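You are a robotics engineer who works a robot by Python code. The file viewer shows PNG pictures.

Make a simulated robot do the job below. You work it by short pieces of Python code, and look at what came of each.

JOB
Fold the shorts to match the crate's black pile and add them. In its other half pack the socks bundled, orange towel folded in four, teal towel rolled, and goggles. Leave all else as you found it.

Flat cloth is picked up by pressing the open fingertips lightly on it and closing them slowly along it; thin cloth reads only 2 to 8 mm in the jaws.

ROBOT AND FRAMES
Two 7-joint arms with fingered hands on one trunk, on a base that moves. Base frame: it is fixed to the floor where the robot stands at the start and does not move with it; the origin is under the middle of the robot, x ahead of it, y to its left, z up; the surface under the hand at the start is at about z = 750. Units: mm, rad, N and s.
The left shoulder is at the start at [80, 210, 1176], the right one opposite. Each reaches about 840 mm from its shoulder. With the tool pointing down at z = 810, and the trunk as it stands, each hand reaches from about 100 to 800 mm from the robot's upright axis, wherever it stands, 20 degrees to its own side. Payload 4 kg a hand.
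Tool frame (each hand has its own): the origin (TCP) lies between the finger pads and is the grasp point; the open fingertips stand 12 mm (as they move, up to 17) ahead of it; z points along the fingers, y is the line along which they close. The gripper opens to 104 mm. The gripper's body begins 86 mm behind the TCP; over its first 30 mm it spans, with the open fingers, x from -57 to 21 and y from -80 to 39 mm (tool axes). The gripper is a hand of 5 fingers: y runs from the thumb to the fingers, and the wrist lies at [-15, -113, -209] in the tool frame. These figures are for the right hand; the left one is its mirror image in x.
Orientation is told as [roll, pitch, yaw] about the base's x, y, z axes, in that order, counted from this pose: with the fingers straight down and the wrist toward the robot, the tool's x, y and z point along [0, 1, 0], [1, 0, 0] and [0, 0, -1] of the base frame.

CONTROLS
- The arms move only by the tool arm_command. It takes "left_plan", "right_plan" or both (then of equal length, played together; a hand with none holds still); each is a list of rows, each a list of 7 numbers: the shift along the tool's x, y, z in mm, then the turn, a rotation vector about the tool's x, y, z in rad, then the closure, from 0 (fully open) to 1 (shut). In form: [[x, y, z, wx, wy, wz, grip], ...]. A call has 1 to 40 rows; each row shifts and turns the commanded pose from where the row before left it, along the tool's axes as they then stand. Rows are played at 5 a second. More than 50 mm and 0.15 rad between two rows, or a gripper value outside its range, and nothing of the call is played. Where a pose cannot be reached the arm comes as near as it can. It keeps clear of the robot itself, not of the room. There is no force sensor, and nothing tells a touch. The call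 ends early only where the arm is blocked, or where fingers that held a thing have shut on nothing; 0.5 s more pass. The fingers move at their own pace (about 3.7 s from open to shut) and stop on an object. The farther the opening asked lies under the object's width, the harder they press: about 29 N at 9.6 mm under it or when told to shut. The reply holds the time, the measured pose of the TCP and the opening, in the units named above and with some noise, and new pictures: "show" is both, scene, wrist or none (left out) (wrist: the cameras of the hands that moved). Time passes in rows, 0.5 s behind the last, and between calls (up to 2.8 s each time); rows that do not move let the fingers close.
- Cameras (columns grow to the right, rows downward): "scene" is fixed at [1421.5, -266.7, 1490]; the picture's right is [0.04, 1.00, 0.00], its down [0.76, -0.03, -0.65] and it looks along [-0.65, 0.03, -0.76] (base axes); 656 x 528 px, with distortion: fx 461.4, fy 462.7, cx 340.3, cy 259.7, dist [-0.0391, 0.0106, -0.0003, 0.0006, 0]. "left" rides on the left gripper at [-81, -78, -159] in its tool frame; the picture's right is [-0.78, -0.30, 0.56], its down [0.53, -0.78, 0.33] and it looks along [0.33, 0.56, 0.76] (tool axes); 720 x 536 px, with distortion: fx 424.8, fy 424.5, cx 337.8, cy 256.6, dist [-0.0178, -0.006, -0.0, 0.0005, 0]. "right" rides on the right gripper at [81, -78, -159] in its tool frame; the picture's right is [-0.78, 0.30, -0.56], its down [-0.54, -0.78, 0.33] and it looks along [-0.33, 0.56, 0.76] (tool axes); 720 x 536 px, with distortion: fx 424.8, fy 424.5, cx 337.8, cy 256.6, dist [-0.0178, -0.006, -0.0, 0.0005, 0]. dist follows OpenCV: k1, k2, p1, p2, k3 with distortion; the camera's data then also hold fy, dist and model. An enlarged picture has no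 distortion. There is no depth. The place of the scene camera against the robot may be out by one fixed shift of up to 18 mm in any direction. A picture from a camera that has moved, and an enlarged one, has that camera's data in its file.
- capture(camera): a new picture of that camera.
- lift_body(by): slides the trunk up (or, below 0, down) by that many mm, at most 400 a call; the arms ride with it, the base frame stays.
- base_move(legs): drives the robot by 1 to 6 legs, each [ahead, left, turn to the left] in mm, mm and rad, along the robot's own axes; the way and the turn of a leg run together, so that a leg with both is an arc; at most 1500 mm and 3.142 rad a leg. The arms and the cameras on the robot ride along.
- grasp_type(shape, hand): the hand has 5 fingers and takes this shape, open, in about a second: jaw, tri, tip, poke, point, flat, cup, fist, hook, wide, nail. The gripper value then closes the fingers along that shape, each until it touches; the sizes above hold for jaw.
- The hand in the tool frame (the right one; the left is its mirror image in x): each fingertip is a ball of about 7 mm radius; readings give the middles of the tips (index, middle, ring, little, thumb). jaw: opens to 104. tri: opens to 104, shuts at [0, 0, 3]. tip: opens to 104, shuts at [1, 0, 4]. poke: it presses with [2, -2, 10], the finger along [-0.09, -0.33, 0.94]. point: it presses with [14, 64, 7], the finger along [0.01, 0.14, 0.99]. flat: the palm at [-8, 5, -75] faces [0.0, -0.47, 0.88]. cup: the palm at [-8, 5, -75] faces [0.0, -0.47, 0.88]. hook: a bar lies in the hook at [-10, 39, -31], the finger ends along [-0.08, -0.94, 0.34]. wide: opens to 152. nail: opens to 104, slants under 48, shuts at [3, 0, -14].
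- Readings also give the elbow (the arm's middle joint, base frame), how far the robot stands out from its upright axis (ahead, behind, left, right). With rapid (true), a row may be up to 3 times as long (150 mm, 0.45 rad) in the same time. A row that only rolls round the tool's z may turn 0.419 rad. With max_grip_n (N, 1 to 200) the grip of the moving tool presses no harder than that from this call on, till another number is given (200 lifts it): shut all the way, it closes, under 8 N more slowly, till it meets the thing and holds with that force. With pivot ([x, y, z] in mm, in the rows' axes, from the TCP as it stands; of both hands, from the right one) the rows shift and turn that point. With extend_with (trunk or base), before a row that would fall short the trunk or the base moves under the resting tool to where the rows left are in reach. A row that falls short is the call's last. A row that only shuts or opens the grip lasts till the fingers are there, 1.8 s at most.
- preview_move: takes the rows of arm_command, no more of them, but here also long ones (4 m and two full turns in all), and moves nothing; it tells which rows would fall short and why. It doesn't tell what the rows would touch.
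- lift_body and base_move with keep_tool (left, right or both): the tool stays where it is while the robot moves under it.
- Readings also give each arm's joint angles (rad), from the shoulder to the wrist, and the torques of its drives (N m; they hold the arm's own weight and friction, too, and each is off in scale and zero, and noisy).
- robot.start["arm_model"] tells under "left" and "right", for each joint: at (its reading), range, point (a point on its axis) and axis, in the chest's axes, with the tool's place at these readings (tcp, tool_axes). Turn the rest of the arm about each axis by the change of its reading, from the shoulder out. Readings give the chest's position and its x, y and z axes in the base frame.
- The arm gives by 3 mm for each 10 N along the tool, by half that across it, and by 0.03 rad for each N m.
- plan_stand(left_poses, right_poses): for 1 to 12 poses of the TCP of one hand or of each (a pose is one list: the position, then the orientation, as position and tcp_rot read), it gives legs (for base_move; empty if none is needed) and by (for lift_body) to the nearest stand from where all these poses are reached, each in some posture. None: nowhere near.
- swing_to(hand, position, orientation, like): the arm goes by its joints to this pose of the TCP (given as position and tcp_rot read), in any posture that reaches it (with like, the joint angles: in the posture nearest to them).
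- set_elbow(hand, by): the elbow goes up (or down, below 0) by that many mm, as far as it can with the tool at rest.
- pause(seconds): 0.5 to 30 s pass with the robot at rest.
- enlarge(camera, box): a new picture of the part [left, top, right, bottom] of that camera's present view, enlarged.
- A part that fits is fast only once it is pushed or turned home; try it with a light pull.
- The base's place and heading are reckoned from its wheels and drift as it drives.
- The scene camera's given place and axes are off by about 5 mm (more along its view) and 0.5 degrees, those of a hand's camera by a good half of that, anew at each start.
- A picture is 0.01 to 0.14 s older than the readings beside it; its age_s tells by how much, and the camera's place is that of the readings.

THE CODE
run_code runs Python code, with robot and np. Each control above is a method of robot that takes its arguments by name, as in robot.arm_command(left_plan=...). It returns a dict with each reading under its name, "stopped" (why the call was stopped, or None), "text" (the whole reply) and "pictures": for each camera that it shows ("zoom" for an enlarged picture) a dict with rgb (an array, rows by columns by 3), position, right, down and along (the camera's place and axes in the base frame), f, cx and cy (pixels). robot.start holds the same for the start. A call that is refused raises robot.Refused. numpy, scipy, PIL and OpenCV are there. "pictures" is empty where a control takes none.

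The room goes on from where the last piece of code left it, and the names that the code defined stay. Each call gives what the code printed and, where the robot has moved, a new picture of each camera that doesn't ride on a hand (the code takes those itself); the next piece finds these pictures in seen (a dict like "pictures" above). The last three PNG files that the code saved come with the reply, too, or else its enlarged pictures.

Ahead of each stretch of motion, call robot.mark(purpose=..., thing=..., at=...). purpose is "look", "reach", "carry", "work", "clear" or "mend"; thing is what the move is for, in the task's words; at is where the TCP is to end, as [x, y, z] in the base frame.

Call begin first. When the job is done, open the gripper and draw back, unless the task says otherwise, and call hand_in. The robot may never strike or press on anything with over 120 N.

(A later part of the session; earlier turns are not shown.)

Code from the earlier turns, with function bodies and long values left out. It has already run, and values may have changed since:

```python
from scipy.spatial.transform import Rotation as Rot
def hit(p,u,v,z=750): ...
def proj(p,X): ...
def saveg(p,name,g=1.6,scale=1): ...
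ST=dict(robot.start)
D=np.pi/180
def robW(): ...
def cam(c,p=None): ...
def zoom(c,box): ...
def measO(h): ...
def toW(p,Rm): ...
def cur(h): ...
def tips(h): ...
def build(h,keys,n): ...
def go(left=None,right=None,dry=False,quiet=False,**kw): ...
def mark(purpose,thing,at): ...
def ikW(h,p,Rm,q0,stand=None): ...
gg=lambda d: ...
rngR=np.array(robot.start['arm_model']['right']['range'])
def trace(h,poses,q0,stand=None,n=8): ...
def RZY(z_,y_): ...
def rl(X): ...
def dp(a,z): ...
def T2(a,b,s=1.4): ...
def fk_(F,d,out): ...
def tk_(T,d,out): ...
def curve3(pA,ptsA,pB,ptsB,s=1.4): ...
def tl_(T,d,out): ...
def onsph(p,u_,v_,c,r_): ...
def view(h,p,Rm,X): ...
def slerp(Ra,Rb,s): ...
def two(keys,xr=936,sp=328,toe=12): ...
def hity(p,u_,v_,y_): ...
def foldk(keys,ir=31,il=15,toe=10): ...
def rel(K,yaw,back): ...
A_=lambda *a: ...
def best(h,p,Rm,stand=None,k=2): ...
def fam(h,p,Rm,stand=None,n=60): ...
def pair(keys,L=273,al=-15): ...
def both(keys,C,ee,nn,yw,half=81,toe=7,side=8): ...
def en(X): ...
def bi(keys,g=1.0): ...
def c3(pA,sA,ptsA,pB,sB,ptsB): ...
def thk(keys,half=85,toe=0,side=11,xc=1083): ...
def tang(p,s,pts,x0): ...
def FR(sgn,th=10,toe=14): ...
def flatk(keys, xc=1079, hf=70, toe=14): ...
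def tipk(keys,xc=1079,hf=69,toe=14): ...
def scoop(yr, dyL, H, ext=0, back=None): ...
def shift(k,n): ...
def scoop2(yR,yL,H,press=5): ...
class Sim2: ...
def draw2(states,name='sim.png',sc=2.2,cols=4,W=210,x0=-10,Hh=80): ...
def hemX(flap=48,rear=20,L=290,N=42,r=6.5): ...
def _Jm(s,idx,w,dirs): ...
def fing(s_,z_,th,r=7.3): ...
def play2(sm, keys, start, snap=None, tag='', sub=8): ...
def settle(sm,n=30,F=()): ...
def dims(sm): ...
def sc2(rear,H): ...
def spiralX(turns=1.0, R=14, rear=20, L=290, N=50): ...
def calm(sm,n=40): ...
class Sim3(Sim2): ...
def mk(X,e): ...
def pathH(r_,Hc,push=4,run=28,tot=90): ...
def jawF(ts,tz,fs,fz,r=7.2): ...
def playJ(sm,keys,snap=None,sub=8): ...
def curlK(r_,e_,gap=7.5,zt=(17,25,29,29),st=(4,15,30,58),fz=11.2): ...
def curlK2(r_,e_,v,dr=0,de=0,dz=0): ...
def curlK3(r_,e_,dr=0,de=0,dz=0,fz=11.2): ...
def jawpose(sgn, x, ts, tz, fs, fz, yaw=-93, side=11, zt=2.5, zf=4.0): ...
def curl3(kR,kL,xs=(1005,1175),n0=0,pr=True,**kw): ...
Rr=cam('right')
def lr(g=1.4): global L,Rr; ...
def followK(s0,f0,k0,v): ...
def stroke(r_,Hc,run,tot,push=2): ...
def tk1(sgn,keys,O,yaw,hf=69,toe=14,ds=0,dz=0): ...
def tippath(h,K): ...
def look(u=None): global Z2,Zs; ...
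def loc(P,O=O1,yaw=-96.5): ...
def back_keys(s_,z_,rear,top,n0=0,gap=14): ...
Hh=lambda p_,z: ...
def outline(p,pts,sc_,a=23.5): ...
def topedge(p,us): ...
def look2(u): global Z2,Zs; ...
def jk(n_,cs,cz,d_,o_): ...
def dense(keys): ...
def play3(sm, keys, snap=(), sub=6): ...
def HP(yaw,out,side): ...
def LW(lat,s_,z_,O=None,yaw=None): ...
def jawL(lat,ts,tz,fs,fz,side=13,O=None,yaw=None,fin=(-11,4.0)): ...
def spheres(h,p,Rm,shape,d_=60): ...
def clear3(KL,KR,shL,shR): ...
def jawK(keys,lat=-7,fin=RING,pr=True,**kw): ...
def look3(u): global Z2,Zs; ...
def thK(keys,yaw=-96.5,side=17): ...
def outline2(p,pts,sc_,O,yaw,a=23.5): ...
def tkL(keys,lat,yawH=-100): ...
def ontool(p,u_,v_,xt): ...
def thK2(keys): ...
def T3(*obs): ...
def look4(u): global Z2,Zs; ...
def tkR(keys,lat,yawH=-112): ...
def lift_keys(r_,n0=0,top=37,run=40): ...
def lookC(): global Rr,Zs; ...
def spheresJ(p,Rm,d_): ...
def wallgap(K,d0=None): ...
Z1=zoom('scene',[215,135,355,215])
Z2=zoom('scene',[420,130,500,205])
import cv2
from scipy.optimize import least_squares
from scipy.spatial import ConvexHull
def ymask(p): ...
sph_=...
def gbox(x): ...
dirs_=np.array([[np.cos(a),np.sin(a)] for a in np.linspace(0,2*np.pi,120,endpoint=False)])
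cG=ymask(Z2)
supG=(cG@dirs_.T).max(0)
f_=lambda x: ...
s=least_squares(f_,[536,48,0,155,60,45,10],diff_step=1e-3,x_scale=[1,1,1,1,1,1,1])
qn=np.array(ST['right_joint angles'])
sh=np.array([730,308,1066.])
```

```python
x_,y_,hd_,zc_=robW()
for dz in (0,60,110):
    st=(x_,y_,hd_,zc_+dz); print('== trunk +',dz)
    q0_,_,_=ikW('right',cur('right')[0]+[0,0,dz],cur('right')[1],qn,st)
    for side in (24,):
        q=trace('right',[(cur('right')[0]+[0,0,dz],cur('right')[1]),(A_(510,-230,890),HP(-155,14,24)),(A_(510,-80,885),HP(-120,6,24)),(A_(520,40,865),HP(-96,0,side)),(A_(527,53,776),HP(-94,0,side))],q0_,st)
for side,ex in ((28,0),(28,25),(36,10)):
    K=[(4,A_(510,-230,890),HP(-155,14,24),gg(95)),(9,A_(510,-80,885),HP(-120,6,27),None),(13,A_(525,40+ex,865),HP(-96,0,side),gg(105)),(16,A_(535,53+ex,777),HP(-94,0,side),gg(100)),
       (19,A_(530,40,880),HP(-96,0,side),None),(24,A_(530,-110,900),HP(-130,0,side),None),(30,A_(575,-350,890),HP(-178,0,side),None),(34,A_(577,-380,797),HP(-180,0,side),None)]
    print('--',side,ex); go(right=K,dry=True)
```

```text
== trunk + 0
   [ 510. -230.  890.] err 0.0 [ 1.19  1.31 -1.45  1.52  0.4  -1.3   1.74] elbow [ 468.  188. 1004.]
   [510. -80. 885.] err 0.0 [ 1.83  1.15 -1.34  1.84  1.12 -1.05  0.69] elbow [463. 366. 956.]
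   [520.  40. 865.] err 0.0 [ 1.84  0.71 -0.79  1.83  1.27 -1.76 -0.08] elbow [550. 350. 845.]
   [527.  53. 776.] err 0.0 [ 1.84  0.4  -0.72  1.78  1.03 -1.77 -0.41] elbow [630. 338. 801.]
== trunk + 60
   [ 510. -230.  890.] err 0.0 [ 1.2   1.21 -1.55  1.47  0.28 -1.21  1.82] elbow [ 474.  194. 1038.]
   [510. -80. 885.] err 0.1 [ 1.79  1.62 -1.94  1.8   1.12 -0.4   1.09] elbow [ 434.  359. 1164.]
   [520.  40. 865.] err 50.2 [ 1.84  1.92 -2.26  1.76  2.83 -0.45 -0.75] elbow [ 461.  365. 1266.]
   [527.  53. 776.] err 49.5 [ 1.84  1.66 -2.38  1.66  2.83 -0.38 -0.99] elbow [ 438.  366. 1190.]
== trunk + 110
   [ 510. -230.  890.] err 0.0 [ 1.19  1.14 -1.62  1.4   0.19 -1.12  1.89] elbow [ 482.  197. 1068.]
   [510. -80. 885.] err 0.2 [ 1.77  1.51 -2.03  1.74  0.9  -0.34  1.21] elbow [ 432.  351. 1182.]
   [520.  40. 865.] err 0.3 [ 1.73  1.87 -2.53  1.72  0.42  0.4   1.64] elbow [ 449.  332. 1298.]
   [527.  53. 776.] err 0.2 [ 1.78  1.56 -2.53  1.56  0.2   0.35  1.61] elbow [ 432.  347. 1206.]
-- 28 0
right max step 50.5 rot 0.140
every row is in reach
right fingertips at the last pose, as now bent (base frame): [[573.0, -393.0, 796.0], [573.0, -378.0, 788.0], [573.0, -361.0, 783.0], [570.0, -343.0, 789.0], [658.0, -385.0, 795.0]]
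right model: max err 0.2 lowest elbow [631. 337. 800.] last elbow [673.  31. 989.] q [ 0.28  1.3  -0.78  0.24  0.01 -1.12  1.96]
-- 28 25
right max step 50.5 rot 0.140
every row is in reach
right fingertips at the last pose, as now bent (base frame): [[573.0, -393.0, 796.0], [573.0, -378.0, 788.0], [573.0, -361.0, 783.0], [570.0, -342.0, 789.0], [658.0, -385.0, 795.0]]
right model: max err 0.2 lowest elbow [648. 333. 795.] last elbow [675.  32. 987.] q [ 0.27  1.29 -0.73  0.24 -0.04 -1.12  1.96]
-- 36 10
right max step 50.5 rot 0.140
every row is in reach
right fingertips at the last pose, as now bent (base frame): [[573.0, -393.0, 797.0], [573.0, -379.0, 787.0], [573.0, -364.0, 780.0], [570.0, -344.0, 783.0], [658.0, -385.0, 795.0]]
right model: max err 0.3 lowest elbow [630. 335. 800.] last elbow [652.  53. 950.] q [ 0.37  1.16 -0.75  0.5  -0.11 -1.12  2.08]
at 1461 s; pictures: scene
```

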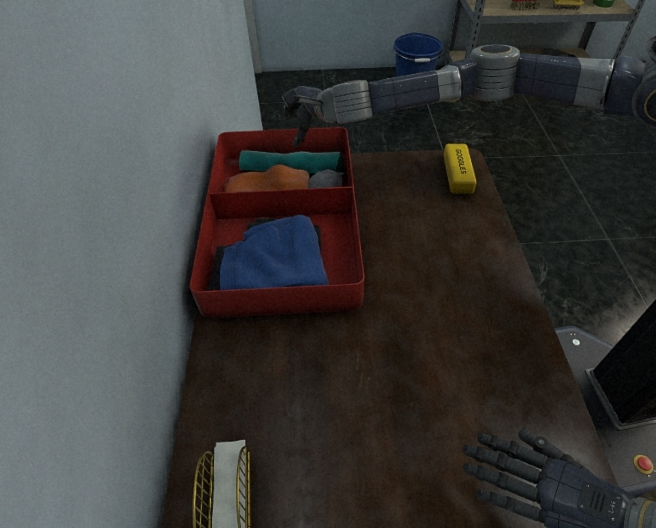

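```python
K=[(4,A_(512,-235,890),HP(-155,14,24),gg(94)),(10,A_(510,-80,885),HP(-120,6,27),gg(100)),(15,A_(514,42,858),HP(-95,0,29),gg(102))]
rows,path=build('right',K,15); q=qn.copy()
for p_,R_ in path[::2]:
    q,e,E=ikW('right',p_,R_,q); print(p_.round(),round(e,1),q.round(2),E.round())
go(right=K,dry=True)
mark('reach','goggles',A_(522,54,777))
go(right=K)
Rg=cam('right'); saveg(Rg,'r.png',1.4,1.4)
```

```text
[ 515. -317.  887.] 0.1 [ 0.8   1.37 -1.43  1.02  0.34 -1.33  1.83] [ 532.   93. 1022.]
[ 513. -262.  890.] 0.0 [ 1.05  1.33 -1.44  1.37  0.38 -1.32  1.78] [ 486.  152. 1010.]
[ 511. -208.  890.] 0.0 [ 1.3   1.3  -1.45  1.62  0.47 -1.22  1.63] [ 456.  220. 1000.]
[ 511. -156.  889.] 0.0 [ 1.56  1.29 -1.47  1.77  0.7  -1.04  1.37] [442. 292. 999.]
[ 510. -105.  886.] 0.0 [ 1.79  1.33 -1.5   1.83  1.05 -0.86  0.99] [ 442.  358. 1009.]
[510. -55. 882.] 0.1 [ 1.79  0.86 -1.04  1.82  1.13 -1.32  0.37] [512. 349. 879.]
[512.  -6. 872.] 0.0 [ 1.83  0.77 -0.89  1.79  1.26 -1.54  0.09] [535. 352. 858.]
[514.  42. 858.] 0.2 [ 1.84  0.7  -0.77  1.74  1.33 -1.77 -0.13] [552. 350. 844.]
right max step 28.1 rot 0.106
every row is in reach
right fingertips at the last pose, as now bent (base frame): [[545.0, -7.0, 858.0], [530.0, -6.0, 850.0], [514.0, -5.0, 844.0], [494.0, -6.0, 849.0], [544.0, 78.0, 856.0]]
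right model: max err 0.1 lowest elbow [553. 348. 843.] last elbow [553. 348. 843.] q [ 1.83  0.69 -0.76  1.74  1.32 -1.77 -0.13]
right at [516.3  41.5 858.8] off [ 2.3 -0.5  0.8] rot off [ 0.2 -0.2 -0.1] open 87.9 elbow [549. 355. 846.] q [ 1.86  0.71 -0.8   1.76  1.35 -1.75 -0.11] tq [0.0, 8.84, 4.27, 5.31, 0.54, 1.08, 0.02]
   tips [[6.5, 51.2, 3.9], [-10.2, 51.3, 4.8], [-27.7, 51.3, 0.8], [-41.8, 47.5, -15.0], [0.1, -51.4, 2.3]] low z [851.4 842.4 837.4 844.3 850. ]
t 1465.5 chest z 1082.8
at 1465 s; pictures: scene, r.png
```

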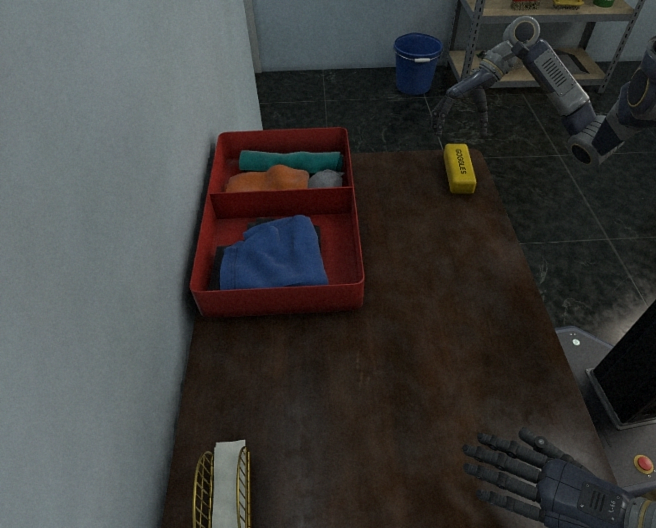

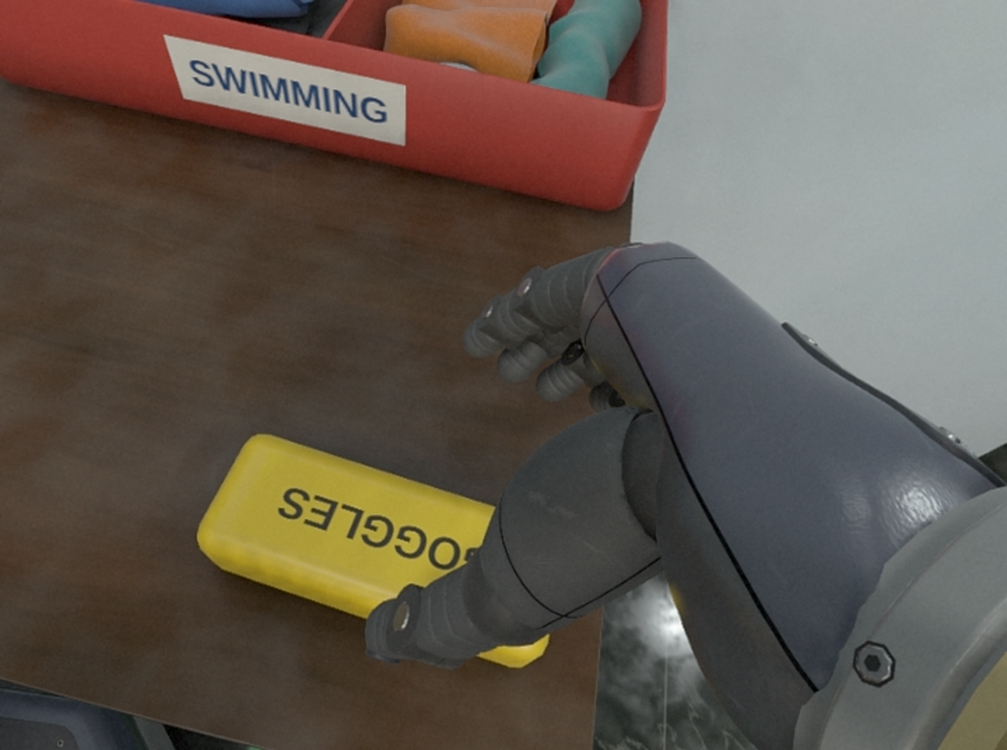

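```python
cR=ymask(Rg); 
# use only directions whose extreme point is not at the thumb's edge
sel=[i for i,d_ in enumerate(dirs_) if (d_[0]<0.15 and d_[1]<0.75) or (d_[1]>0.75 and d_[0]>-0.4)]
im=Rg['rgb'].astype(float); m=((im[...,0]+im[...,1])/2-im[...,2]>45)&(im[...,1]>0.8*im[...,0])&(im[...,1]>70); m[:280]=False; m[:,420:]=False
m=cv2.morphologyEx(m.astype(np.uint8),cv2.MORPH_OPEN,np.ones((3,3),np.uint8)); pts=np.argwhere(m)[:,::-1].astype(float); supR=(pts@dirs_.T).max(0)
f2=lambda x:np.r_[((proj(Z2,gbox(x[:7])+np.r_[x[7:9],0])@dirs_.T).max(0)-supG)/3,((proj(Rg,gbox(x[:7]))@dirs_.T).max(0)-supR)[sel],x[7:9]/5]
s2=least_squares(f2,np.r_[s.x,0.1,0.1],diff_step=1e-3,loss='soft_l1'); print(s2.x.round(1),np.abs(s2.fun).max().round(1))
uv=proj(Rg,gbox(s2.x[:7])); hull=uv[ConvexHull(uv).vertices]
img=np.ascontiguousarray(Rg['rgb'].copy()); cv2.polylines(img,[hull.round().astype(np.int32)],True,(255,0,0),1)
from PIL import Image
Image.fromarray(img).resize((1008,750)).save('o.png')
Zr=zoom('right',[250,0,490,110]); saveg(Zr,'z.png',1.4,1.4)
```

```text
[540.2  48.1  -3.8 149.6  56.   40.8   8.7  -1.7   4.4] 1.2
at 1465 s; pictures: o.png, z.png
```

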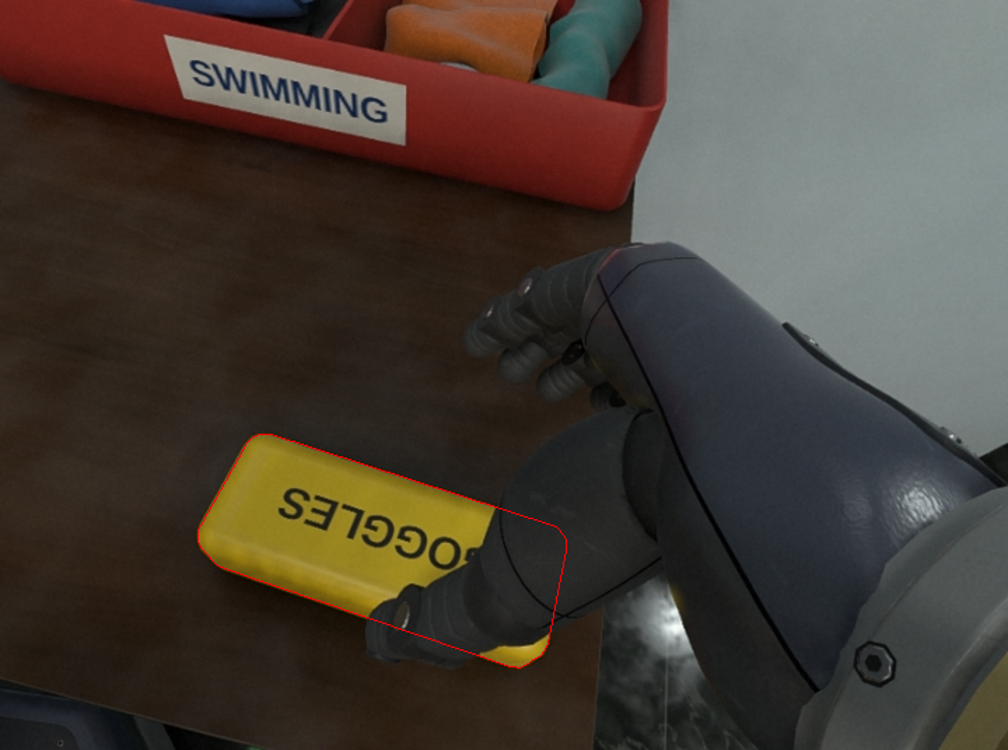

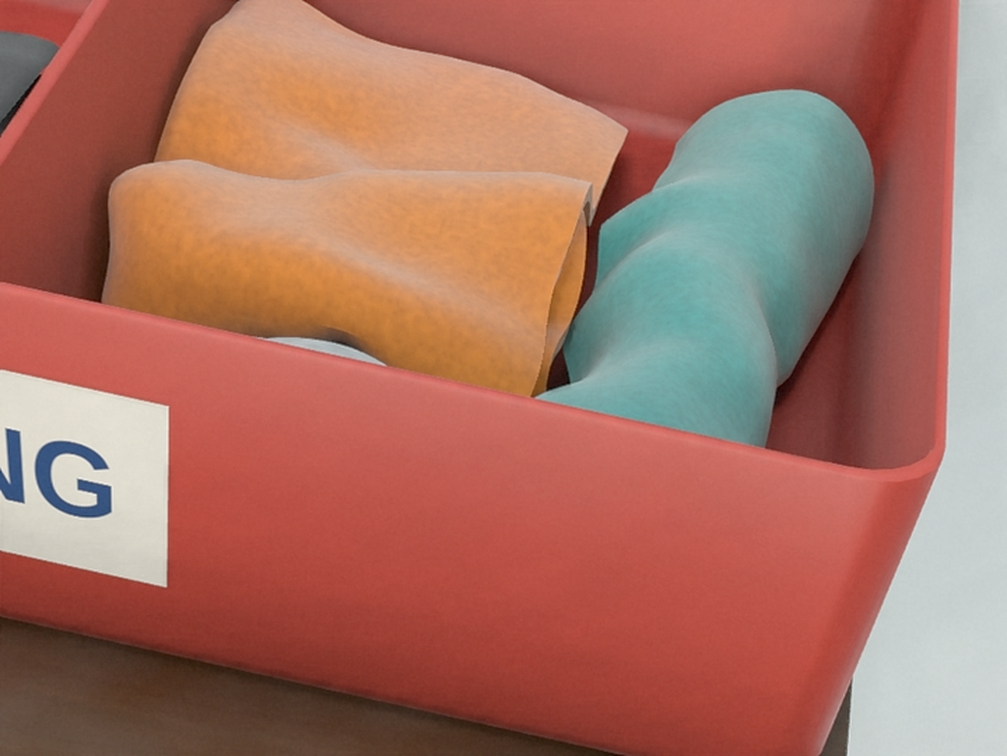

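```python
print('crest',T3((Z1,1.5,455,323),(Zr,1.4,592,182)))
print('far corner',T3((Z1,1.5,107,413),(Zr,1.4,628,130)))
for nm,(u_,v_),z in (('crest',(592,182),800),('far -x corner',(628,130),762),('near +x',(125,175),790),('near +x low',(103,300),765),('near -x',(533,395),775),('valley',(330,177),780),('skirt pt',(603,222),772),('skirt',(566,345),765)):
    print(nm,[hit(Zr,u_/1.4,v_/1.4,z+dz).round().tolist() for dz in(-10,0,10)])
```

```text
crest (array([ 539., -380.,  800.]), array([2.4, 2.4]))
far corner (array([ 536., -503.,  762.]), array([0.8, 0.8]))
crest [[539.0, -407.0, 790.0], [538.0, -386.0, 800.0], [537.0, -364.0, 810.0]]
far -x corner [[536.0, -527.0, 752.0], [535.0, -505.0, 762.0], [535.0, -482.0, 772.0]]
near +x [[665.0, -374.0, 780.0], [659.0, -355.0, 790.0], [654.0, -336.0, 800.0]]
near +x low [[666.0, -354.0, 755.0], [660.0, -337.0, 765.0], [655.0, -320.0, 775.0]]
near -x [[540.0, -339.0, 765.0], [539.0, -322.0, 775.0], [538.0, -306.0, 785.0]]
valley [[616.0, -418.0, 770.0], [612.0, -397.0, 780.0], [608.0, -377.0, 790.0]]
skirt pt [[535.0, -444.0, 762.0], [534.0, -423.0, 772.0], [534.0, -403.0, 782.0]]
skirt [[536.0, -385.0, 755.0], [535.0, -367.0, 765.0], [534.0, -349.0, 775.0]]
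at 1465 s; pictures: none, as the robot has not moved
```

```python
K=[(2,A_(521,48,828),HP(-94,0,29),gg(96)),(6,A_(524,49.2,777.5),HP(-93.8,0,29),gg(86)),(7,None,None,gg(80)),(8,None,None,gg(56)),(10,None,None,gg(56))]
go(right=K,dry=True)
mark('reach','goggles',K[1][1])
go(right=K,max_grip_n=14); print(tips('right').round())
Rg2=cam('right'); saveg(Rg2,'r.png',1.4,1.4)
Z2b=zoom('scene',[410,110,520,210]); saveg(Z2b,'z.png',1.4,1.2)
```

```text
right max step 16.5 rot 0.009
every row is in reach
right fingertips at the last pose, as now bent (base frame): [[555.0, -8.0, 777.0], [540.0, -8.0, 769.0], [524.0, -7.0, 763.0], [504.0, -4.0, 771.0], [553.0, 95.0, 775.0]]
right model: max err 0.2 lowest elbow [616. 342. 807.] last elbow [616. 342. 807.] q [ 1.84  0.45 -0.74  1.69  1.12 -1.76 -0.38]
right at [526.9  48.9 777.8] off [ 2.9 -0.3  0.3] rot off [ 0.2 -0.2 -0.5] open 49.0 elbow [629. 323. 800.] q [ 1.71  0.4  -0.55  1.71  1.05 -1.82 -0.4 ] tq [0.25, 7.2, 1.67, 6.68, 0.71, 0.71, -0.01]
   tips [[5.4, 31.8, 4.0], [-10.8, 30.9, 4.6], [-27.3, 30.5, 0.2], [-42.7, 29.5, -11.8], [1.3, -33.6, 3.2]] low z [769.8 761.4 757.2 760.2 768.7]
t 1468.9 chest z 1082.9
[[531.  17. 777.]
 [517.  19. 768.]
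 [501.  20. 764.]
 [482.  23. 767.]
 [532.  82. 776.]]
at 1469 s; pictures: scene, r.png, z.png
```

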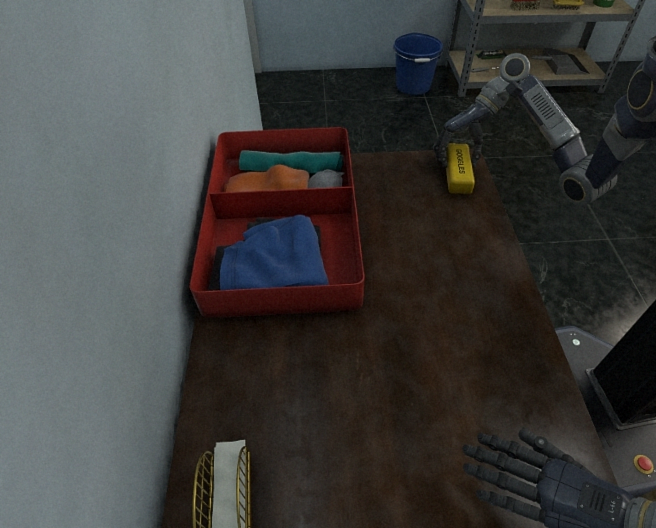

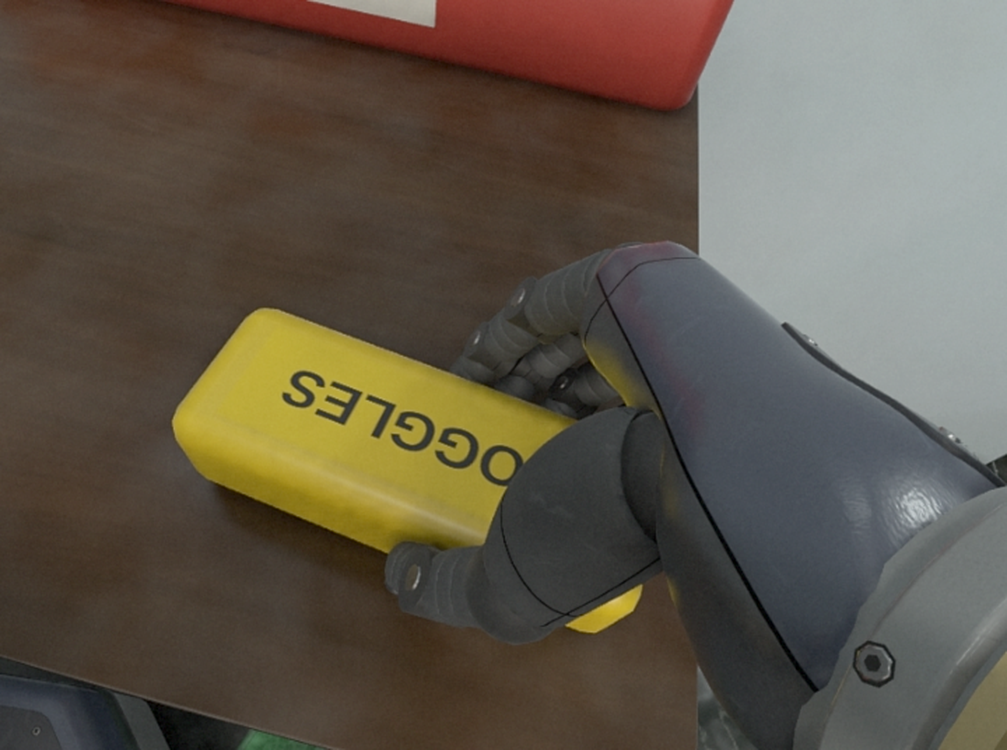

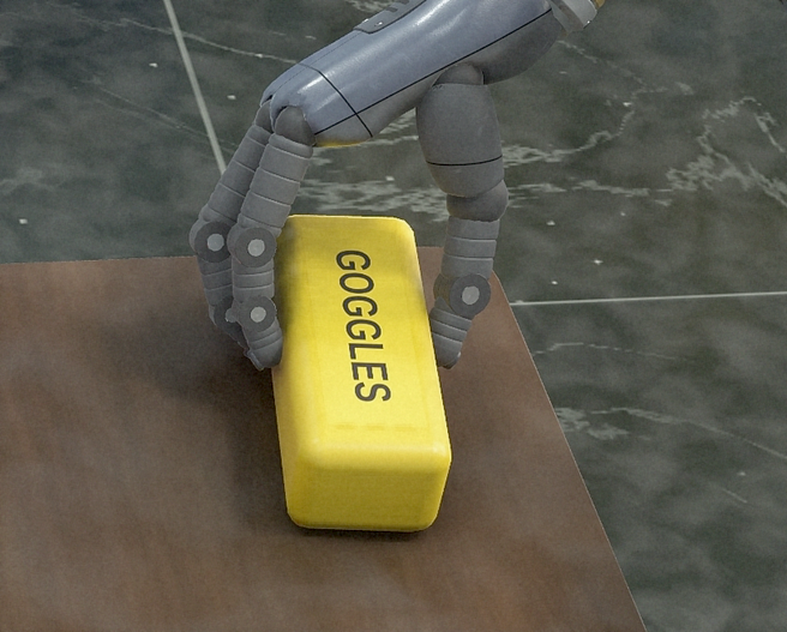

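```python
K=[(2,A_(524,48,800),None,None),(6,A_(520,15,868),HP(-100,0,29),None)]
go(right=K,dry=True)
mark('carry','goggles',A_(574,-385,799))
go(right=K); print(tips('right').round())
Rg3=cam('right'); saveg(Rg3,'r.png',1.4,1.4)
Z2c=zoom('scene',[380,60,530,190]); saveg(Z2c,'z.png',1.4,1.2)
```

```text
right max step 23.5 rot 0.027
every row is in reach
right fingertips at the last pose, as now bent (base frame): [[549.0, -24.0, 868.0], [535.0, -21.0, 860.0], [518.0, -19.0, 855.0], [499.0, -15.0, 858.0], [554.0, 42.0, 866.0]]
right model: max err 0.3 lowest elbow [621. 323. 803.] last elbow [569. 303. 830.] q [ 1.58  0.62 -0.5   1.77  1.13 -1.83 -0.04]
right at [522.6  14.6 868.9] off [ 2.6 -0.4  0.9] rot off [ 0.2 -0.4  0.1] open 48.5 elbow [571. 298. 828.] q [ 1.56  0.61 -0.46  1.79  1.13 -1.86 -0.04] tq [0.69, 8.37, 2.81, 5.75, 0.56, 1.29, -0.04]
   tips [[5.4, 31.8, 4.0], [-10.8, 30.9, 4.6], [-26.7, 30.4, -0.1], [-42.7, 29.5, -11.8], [-0.5, -34.1, 2.5]] low z [860.9 852.4 848.7 851.1 859.6]
t 1470.7 chest z 1083.2
[[524. -18. 868.]
 [510. -15. 859.]
 [494. -11. 856.]
 [475.  -7. 858.]
 [529.  48. 867.]]
at 1471 s; pictures: scene, r.png, z.png
```

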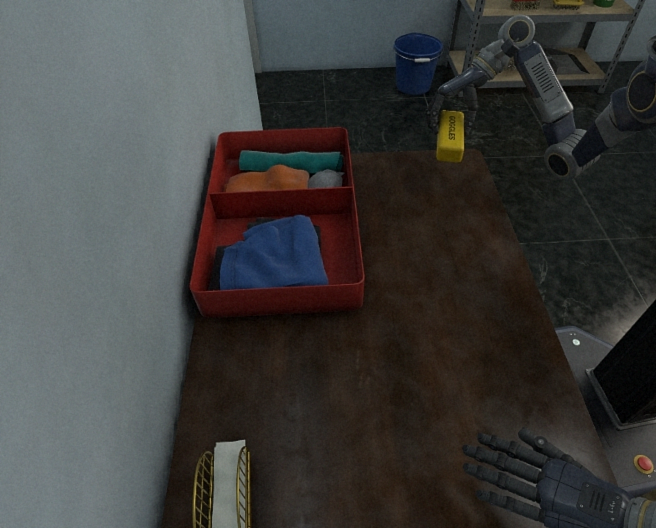

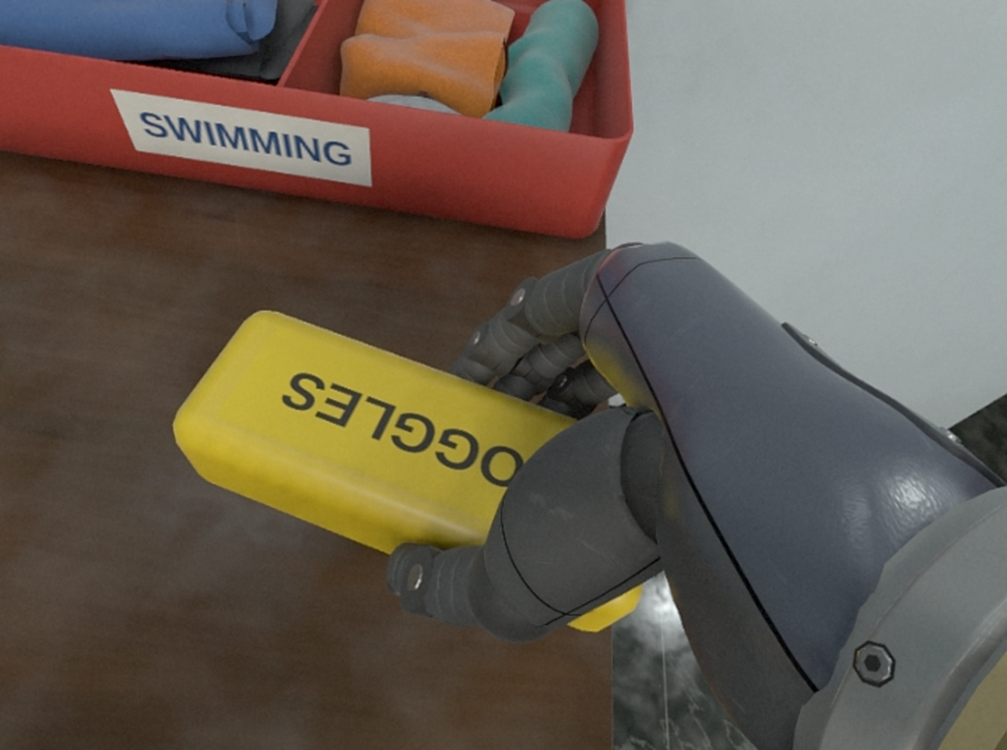

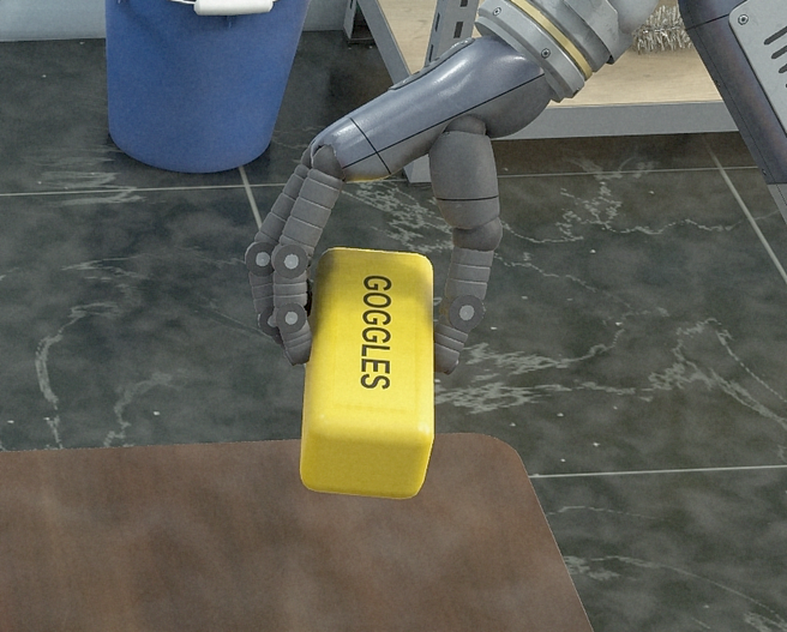

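```python
GS=s2.x[3:7]
B0=gbox(np.r_[0,0,0,GS])-[0,0,750+GS[2]/2]
def ysup(p,y0=0,x1=10000):
    im=p['rgb'].astype(float); m=((im[...,0]+im[...,1])/2-im[...,2]>45)&(im[...,1]>0.8*im[...,0])&(im[...,1]>70); m[:y0]=False; m[:,x1:]=False
    m=cv2.morphologyEx(m.astype(np.uint8),cv2.MORPH_OPEN,np.ones((3,3),np.uint8)); n_,lab,st_,_=cv2.connectedComponentsWithStats(m)
    keep=[i for i in range(1,n_) if st_[i,4]>300]; pts=np.argwhere(np.isin(lab,keep))[:,::-1].astype(float); return (pts@dirs_.T).max(0)
sA=ysup(Rg3,215,470); sB=ysup(Z2c,190)
sel2=[i for i,d_ in enumerate(dirs_) if (d_[0]<0.3 and d_[1]<0.75) or (d_[1]>0.5)]
def bx(x): return B0@Rot.from_euler('xyz',x[3:6]*D).as_matrix().T+x[:3]
f3=lambda x:np.r_[((proj(Z2c,bx(x)+np.r_[x[6:8],0])@dirs_.T).max(0)-sB)/3,((proj(Rg3,bx(x))@dirs_.T).max(0)-sA)[sel2],(x[6:8]-[-1.7,4.4])/3]
s3=least_squares(f3,[535,12,861,0.1,0.1,-13,-1.7,4.4],diff_step=1e-4,loss='soft_l1'); print(s3.x.round(1),np.abs(s3.fun).max().round(1))
pm,Rmm=toW(*measO('right')); pc,Rc=cur('right')
Rg_=Rot.from_euler('xyz',s3.x[3:6]*D).as_matrix(); gT=Rmm.T@(s3.x[:3]-pm); gR=Rmm.T@Rg_
def tcp_for(c,yw):
    Rw=Rot.from_euler('z',yw*D).as_matrix()@gR.T; return np.array(c)-Rw@gT,Rw
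pP,RP=tcp_for((574,-398,774+GS[2]/2),-90); print(pP.round(1),Rot.from_matrix(HP(-176,0,29).T@RP).as_rotvec(degrees=True).round(1))
K=[(4,A_(522,-70,890),HP(-118,0,29),None),(9,A_(545,-220,900),HP(-150,0,29),None),(14,pP+[0,22,85],RP,None),(17,pP+[0,3,48],RP,None),(23,pP,RP,None)]
rows,path=build('right',K,23); q=np.array(ST['right_joint angles'])
for p_,R_ in path[::2]:
    q,e,E=ikW('right',p_,R_,q); c_=p_+R_@gT; P_=B0@(R_@gR).T+c_; print(p_.round(),round(e,1),q.round(2),E.round(),'case z',P_[:,2].min().round(),'y',P_[:,1].min().round(),P_[:,1].max().round())
go(right=K,dry=True); print(wallgap(K,d0=66))
```

```text
[ 5.357e+02  1.220e+01  8.618e+02  4.000e-01  3.000e-01 -1.220e+01
 -5.000e-01  3.700e+00] 3.2
[ 573.6 -384.7  801.4] [-0.9  0.6  1.5]
[520.  -3. 875.] 0.0 [ 1.52  0.63 -0.47  1.79  1.07 -1.8   0.04] [569. 292. 830.] case z 847.0 y -53.0 39.0
[521. -46. 886.] 0.1 [ 1.42  0.66 -0.5   1.8   0.93 -1.69  0.25] [563. 275. 836.] case z 858.0 y -106.0 3.0
[524. -97. 893.] 0.0 [ 1.3   0.7  -0.54  1.79  0.74 -1.59  0.5 ] [559. 251. 844.] case z 865.0 y -168.0 -41.0
[ 534. -158.  898.] 0.0 [ 1.12  0.78 -0.6   1.71  0.48 -1.52  0.83] [557. 213. 859.] case z 870.0 y -239.0 -96.0
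[ 545. -220.  900.] 0.0 [ 0.91  0.88 -0.63  1.54  0.25 -1.5   1.15] [564. 164. 881.] case z 872.0 y -308.0 -155.0
[ 559. -287.  897.] 0.0 [ 0.7   1.02 -0.64  1.24  0.08 -1.46  1.43] [585. 111. 914.] case z 870.0 y -377.0 -222.0
[ 571. -346.  891.] 0.1 [ 0.49  1.19 -0.64  0.84 -0.03 -1.4   1.68] [622.  61. 958.] case z 863.0 y -436.0 -283.0
[ 574. -372.  877.] 0.0 [ 0.37  1.29 -0.64  0.55 -0.07 -1.32  1.81] [649.  40. 985.] case z 850.0 y -460.0 -310.0
[ 574. -382.  849.] 0.1 [ 0.33  1.29 -0.65  0.42 -0.08 -1.22  1.85] [659.  37. 987.] case z 822.0 y -470.0 -320.0
[ 574. -383.  830.] 0.0 [ 0.32  1.28 -0.65  0.37 -0.09 -1.17  1.88] [663.  37. 984.] case z 803.0 y -471.0 -322.0
[ 574. -384.  814.] 0.0 [ 0.31  1.28 -0.66  0.32 -0.09 -1.12  1.9 ] [667.  37. 982.] case z 787.0 y -472.0 -323.0
[ 574. -385.  801.] 0.3 [ 0.3   1.27 -0.66  0.29 -0.1  -1.09  1.92] [670.  37. 980.] case z 774.0 y -473.0 -323.0
right max step 35.4 rot 0.112
every row is in reach
right fingertips at the last pose, as now bent (base frame): [[580.0, -399.0, 801.0], [580.0, -384.0, 792.0], [579.0, -368.0, 788.0], [579.0, -348.0, 791.0], [646.0, -389.0, 799.0]]
right model: max err 0.2 lowest elbow [569. 292. 830.] last elbow [670.  37. 980.] q [ 0.3   1.27 -0.66  0.29 -0.1  -1.09  1.92]
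[[170, 156, 139, 122, 104, 88, 76, 68, 65, 68, 74, 79, 82, 84, 79, 72, 66, 62, 59, 56, 55, 55, 55], [227, 215, 203, 192, 181, 170, 162, 150, 133, 123, 115, 107, 100, 94, 85, 73, 62, 55, 48, 43, 39, 36, 33], [167, 151, 135, 117, 97, 78, 61, 52, 47, 50, 59, 76, 93, 102, 103, 100, 95, 90, 85, 80, 77, 73, 70], [466, 450, 432, 412, 388, 361, 332, 304, 277, 249, 217, 188, 164, 150, 139, 128, 123, 121, 120, 119, 119, 119, 119]]
at 1471 s; pictures: scene
```

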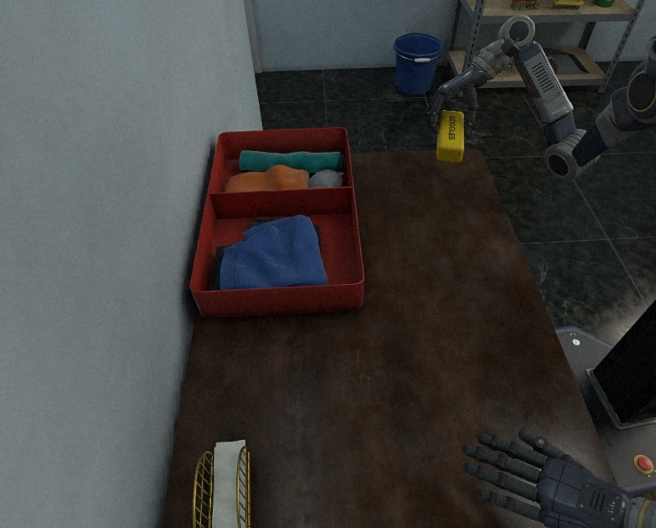

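```python
K1=K[:4]
mark('carry','goggles',pP)
go(right=K1); print(tips('right').round())
lookC()
pm,Rmm=toW(*measO('right')); P_=B0@(Rmm@gR).T+pm+Rmm@gT; print(P_.min(0).round(),P_.max(0).round())
```

```text
right at [ 573.9 -382.7  849.4] off [ 0.3 -1.  -0. ] rot off [ 0.  -0.3 -0.2] open 48.6 elbow [656.  37. 983.] q [ 0.34  1.28 -0.63  0.46 -0.09 -1.24  1.85] tq [0.38, 17.23, 0.84, 7.53, -0.66, 0.82, -0.01]
   tips [[5.4, 31.8, 4.0], [-9.2, 30.7, 4.3], [-27.1, 32.0, 1.5], [-42.7, 29.5, -11.8], [-0.5, -34.1, 2.5]] low z [841.5 834.  827.6 831.4 840.1]
t 1474.6 chest z 1083.6
[[ 542. -390.  848.]
 [ 543. -378.  841.]
 [ 541. -361.  835.]
 [ 543. -341.  838.]
 [ 608. -382.  847.]]
[ 546. -471.  822.] [ 603. -321.  863.]
at 1475 s; pictures: scene, z.png, r.png
```

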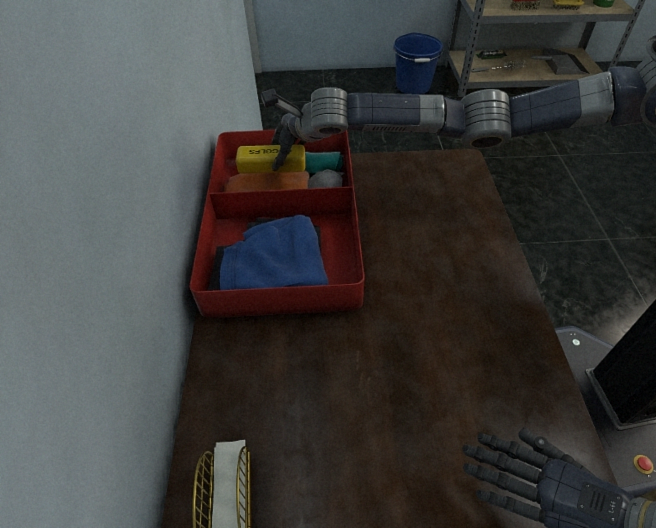

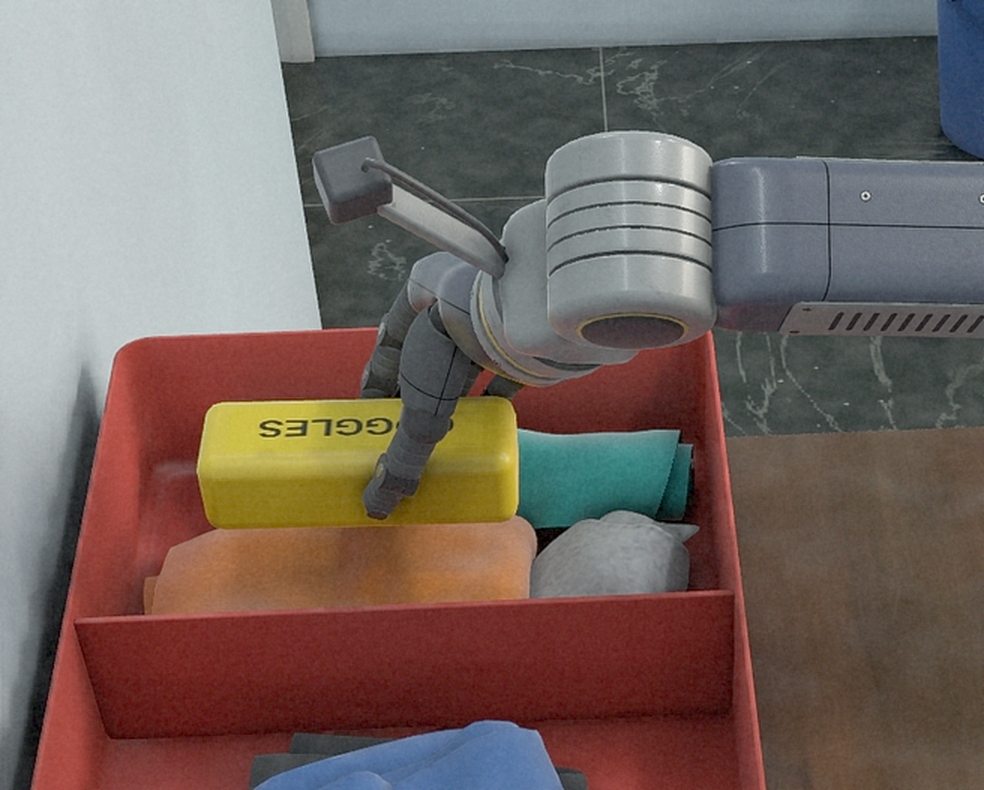

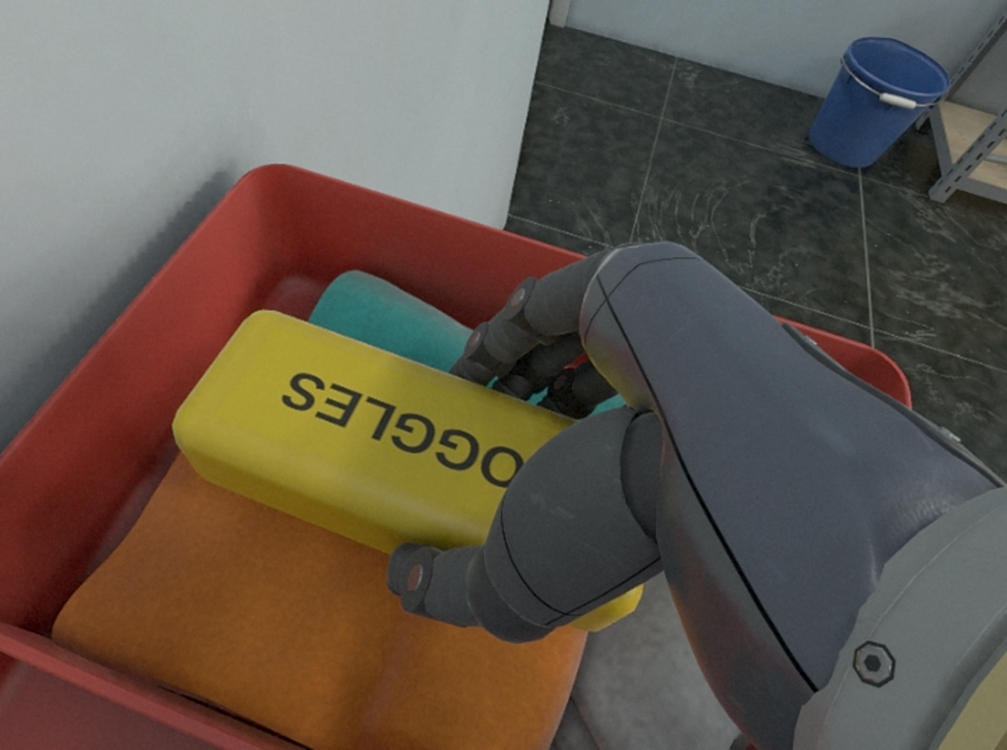

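```python
K=[(3,pP+[0,0,18],RP,None),(7,pP+[0,-1,-1],RP,None)]
go(right=K,dry=True)
go(right=K); print(tips('right').round())
lookC()
pm,Rmm=toW(*measO('right')); P_=B0@(Rmm@gR).T+pm+Rmm@gT; print(P_.min(0).round(),P_.max(0).round())
```

```text
right max step 11.8 rot 0.000
every row is in reach
right fingertips at the last pose, as now bent (base frame): [[580.0, -400.0, 800.0], [580.0, -386.0, 792.0], [579.0, -370.0, 786.0], [579.0, -349.0, 790.0], [645.0, -390.0, 798.0]]
right model: max err 0.2 lowest elbow [671.  36. 980.] last elbow [671.  36. 980.] q [ 0.29  1.27 -0.64  0.28 -0.11 -1.09  1.92]
right at [ 574.7 -387.2  802.5] off [ 1.1 -1.5  2.1] rot off [-0.  -0.3 -0.1] open 48.7 elbow [668.  37. 978.] q [ 0.3   1.26 -0.63  0.31 -0.12 -1.1   1.92] tq [0.35, 14.25, 0.06, 6.12, -0.37, 0.21, -0.03]
   tips [[5.7, 31.0, 3.6], [-9.2, 30.7, 4.3], [-27.1, 32.0, 1.5], [-42.7, 29.5, -11.8], [-0.4, -35.9, 2.9]] low z [795.1 787.1 780.7 784.5 792.9]
t 1476.6 chest z 1083.6
[[ 544. -395.  802.]
 [ 544. -382.  794.]
 [ 542. -366.  788.]
 [ 544. -345.  791.]
 [ 611. -387.  800.]]
[ 547. -475.  775.] [ 603. -326.  816.]
at 1477 s; pictures: scene, z.png, r.png
```

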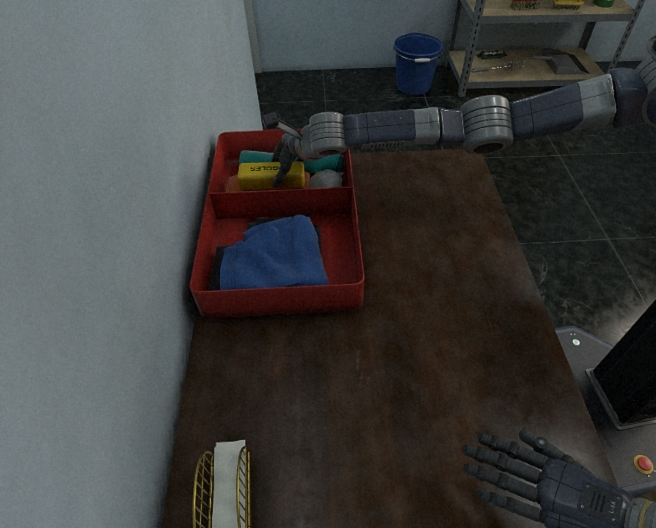

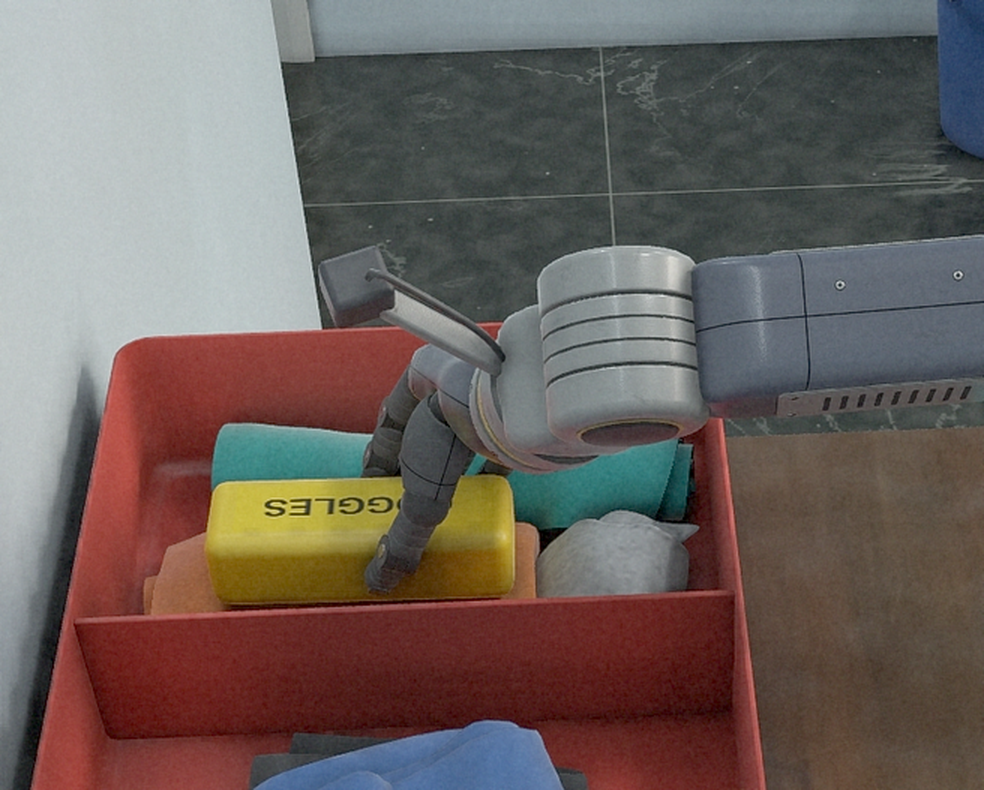

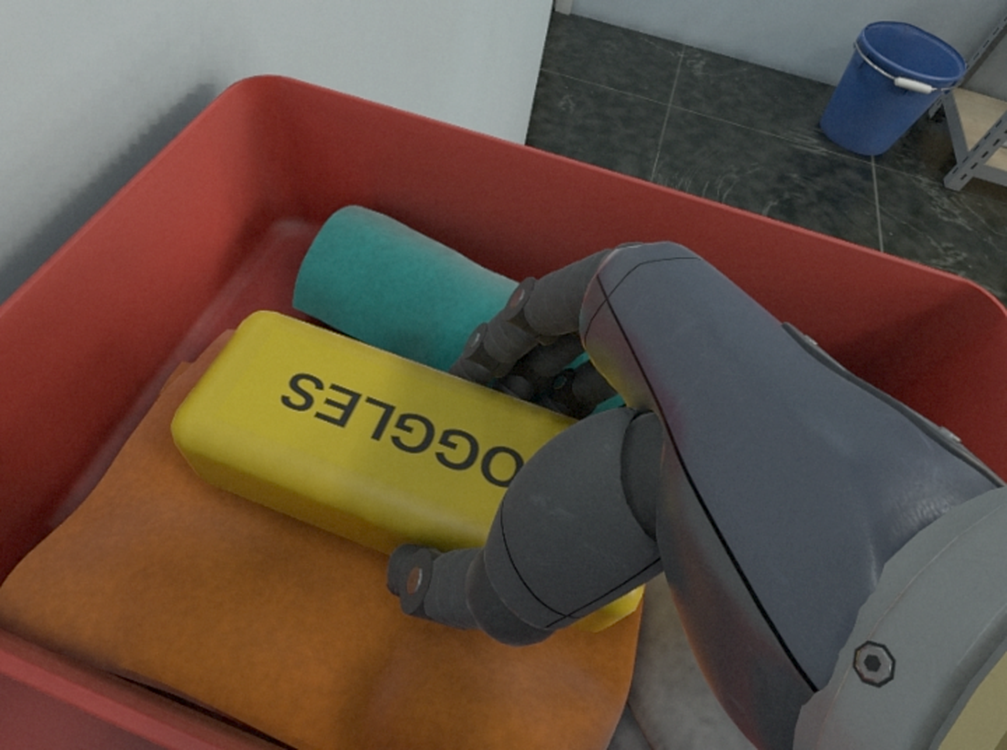

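```python
K=[(1,pP+[0,-1,0],RP,gg(70)),(4,pP+[1,-1,3],RP,gg(86)),(7,pP+[1,0,35],RP,gg(92)),(10,pP+[0,25,90],RP,gg(106))]
print(wallgap(K)); go(right=K,dry=True)
mark('clear','goggles',K[-1][1])
go(right=K,max_grip_n=200); print(tips('right').round())
lookC()
```

```text
[[54, 53, 52, 51, 50, 51, 55, 58, 65, 74], [33, 31, 30, 29, 31, 38, 48, 59, 75, 94], [70, 71, 71, 72, 76, 82, 89, 95, 100, 103], [118, 117, 117, 117, 117, 118, 118, 124, 136, 154]]
right max step 24.2 rot 0.000
every row is in reach
right fingertips at the last pose, as now bent (base frame): [[580.0, -374.0, 891.0], [579.0, -360.0, 883.0], [578.0, -344.0, 877.0], [578.0, -323.0, 881.0], [646.0, -364.0, 889.0]]
right model: max err 0.2 lowest elbow [643.  45. 976.] last elbow [643.  45. 976.] q [ 0.4   1.25 -0.61  0.67 -0.09 -1.39  1.78]
right at [ 574.3 -360.5  891.5] off [ 0.7 -0.8  0.1] rot off [ 0.  -0.3 -0.2] open 91.5 elbow [638.  46. 976.] q [ 0.41  1.26 -0.64  0.69 -0.06 -1.41  1.79] tq [-0.13, 16.06, 2.05, 6.4, -0.55, 0.83, -0.02]
   tips [[6.2, 53.2, 4.1], [-11.1, 53.3, 4.9], [-27.8, 53.8, 0.0], [-42.4, 51.2, -16.0], [0.3, -54.2, 2.6]] low z [883.8 874.5 870.5 877.2 882.6]
t 1479.9 chest z 1083.0
[[ 521. -370.  891.]
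 [ 521. -355.  882.]
 [ 520. -338.  878.]
 [ 522. -318.  884.]
 [ 629. -360.  890.]]
at 1480 s; pictures: scene, z.png, r.png
```

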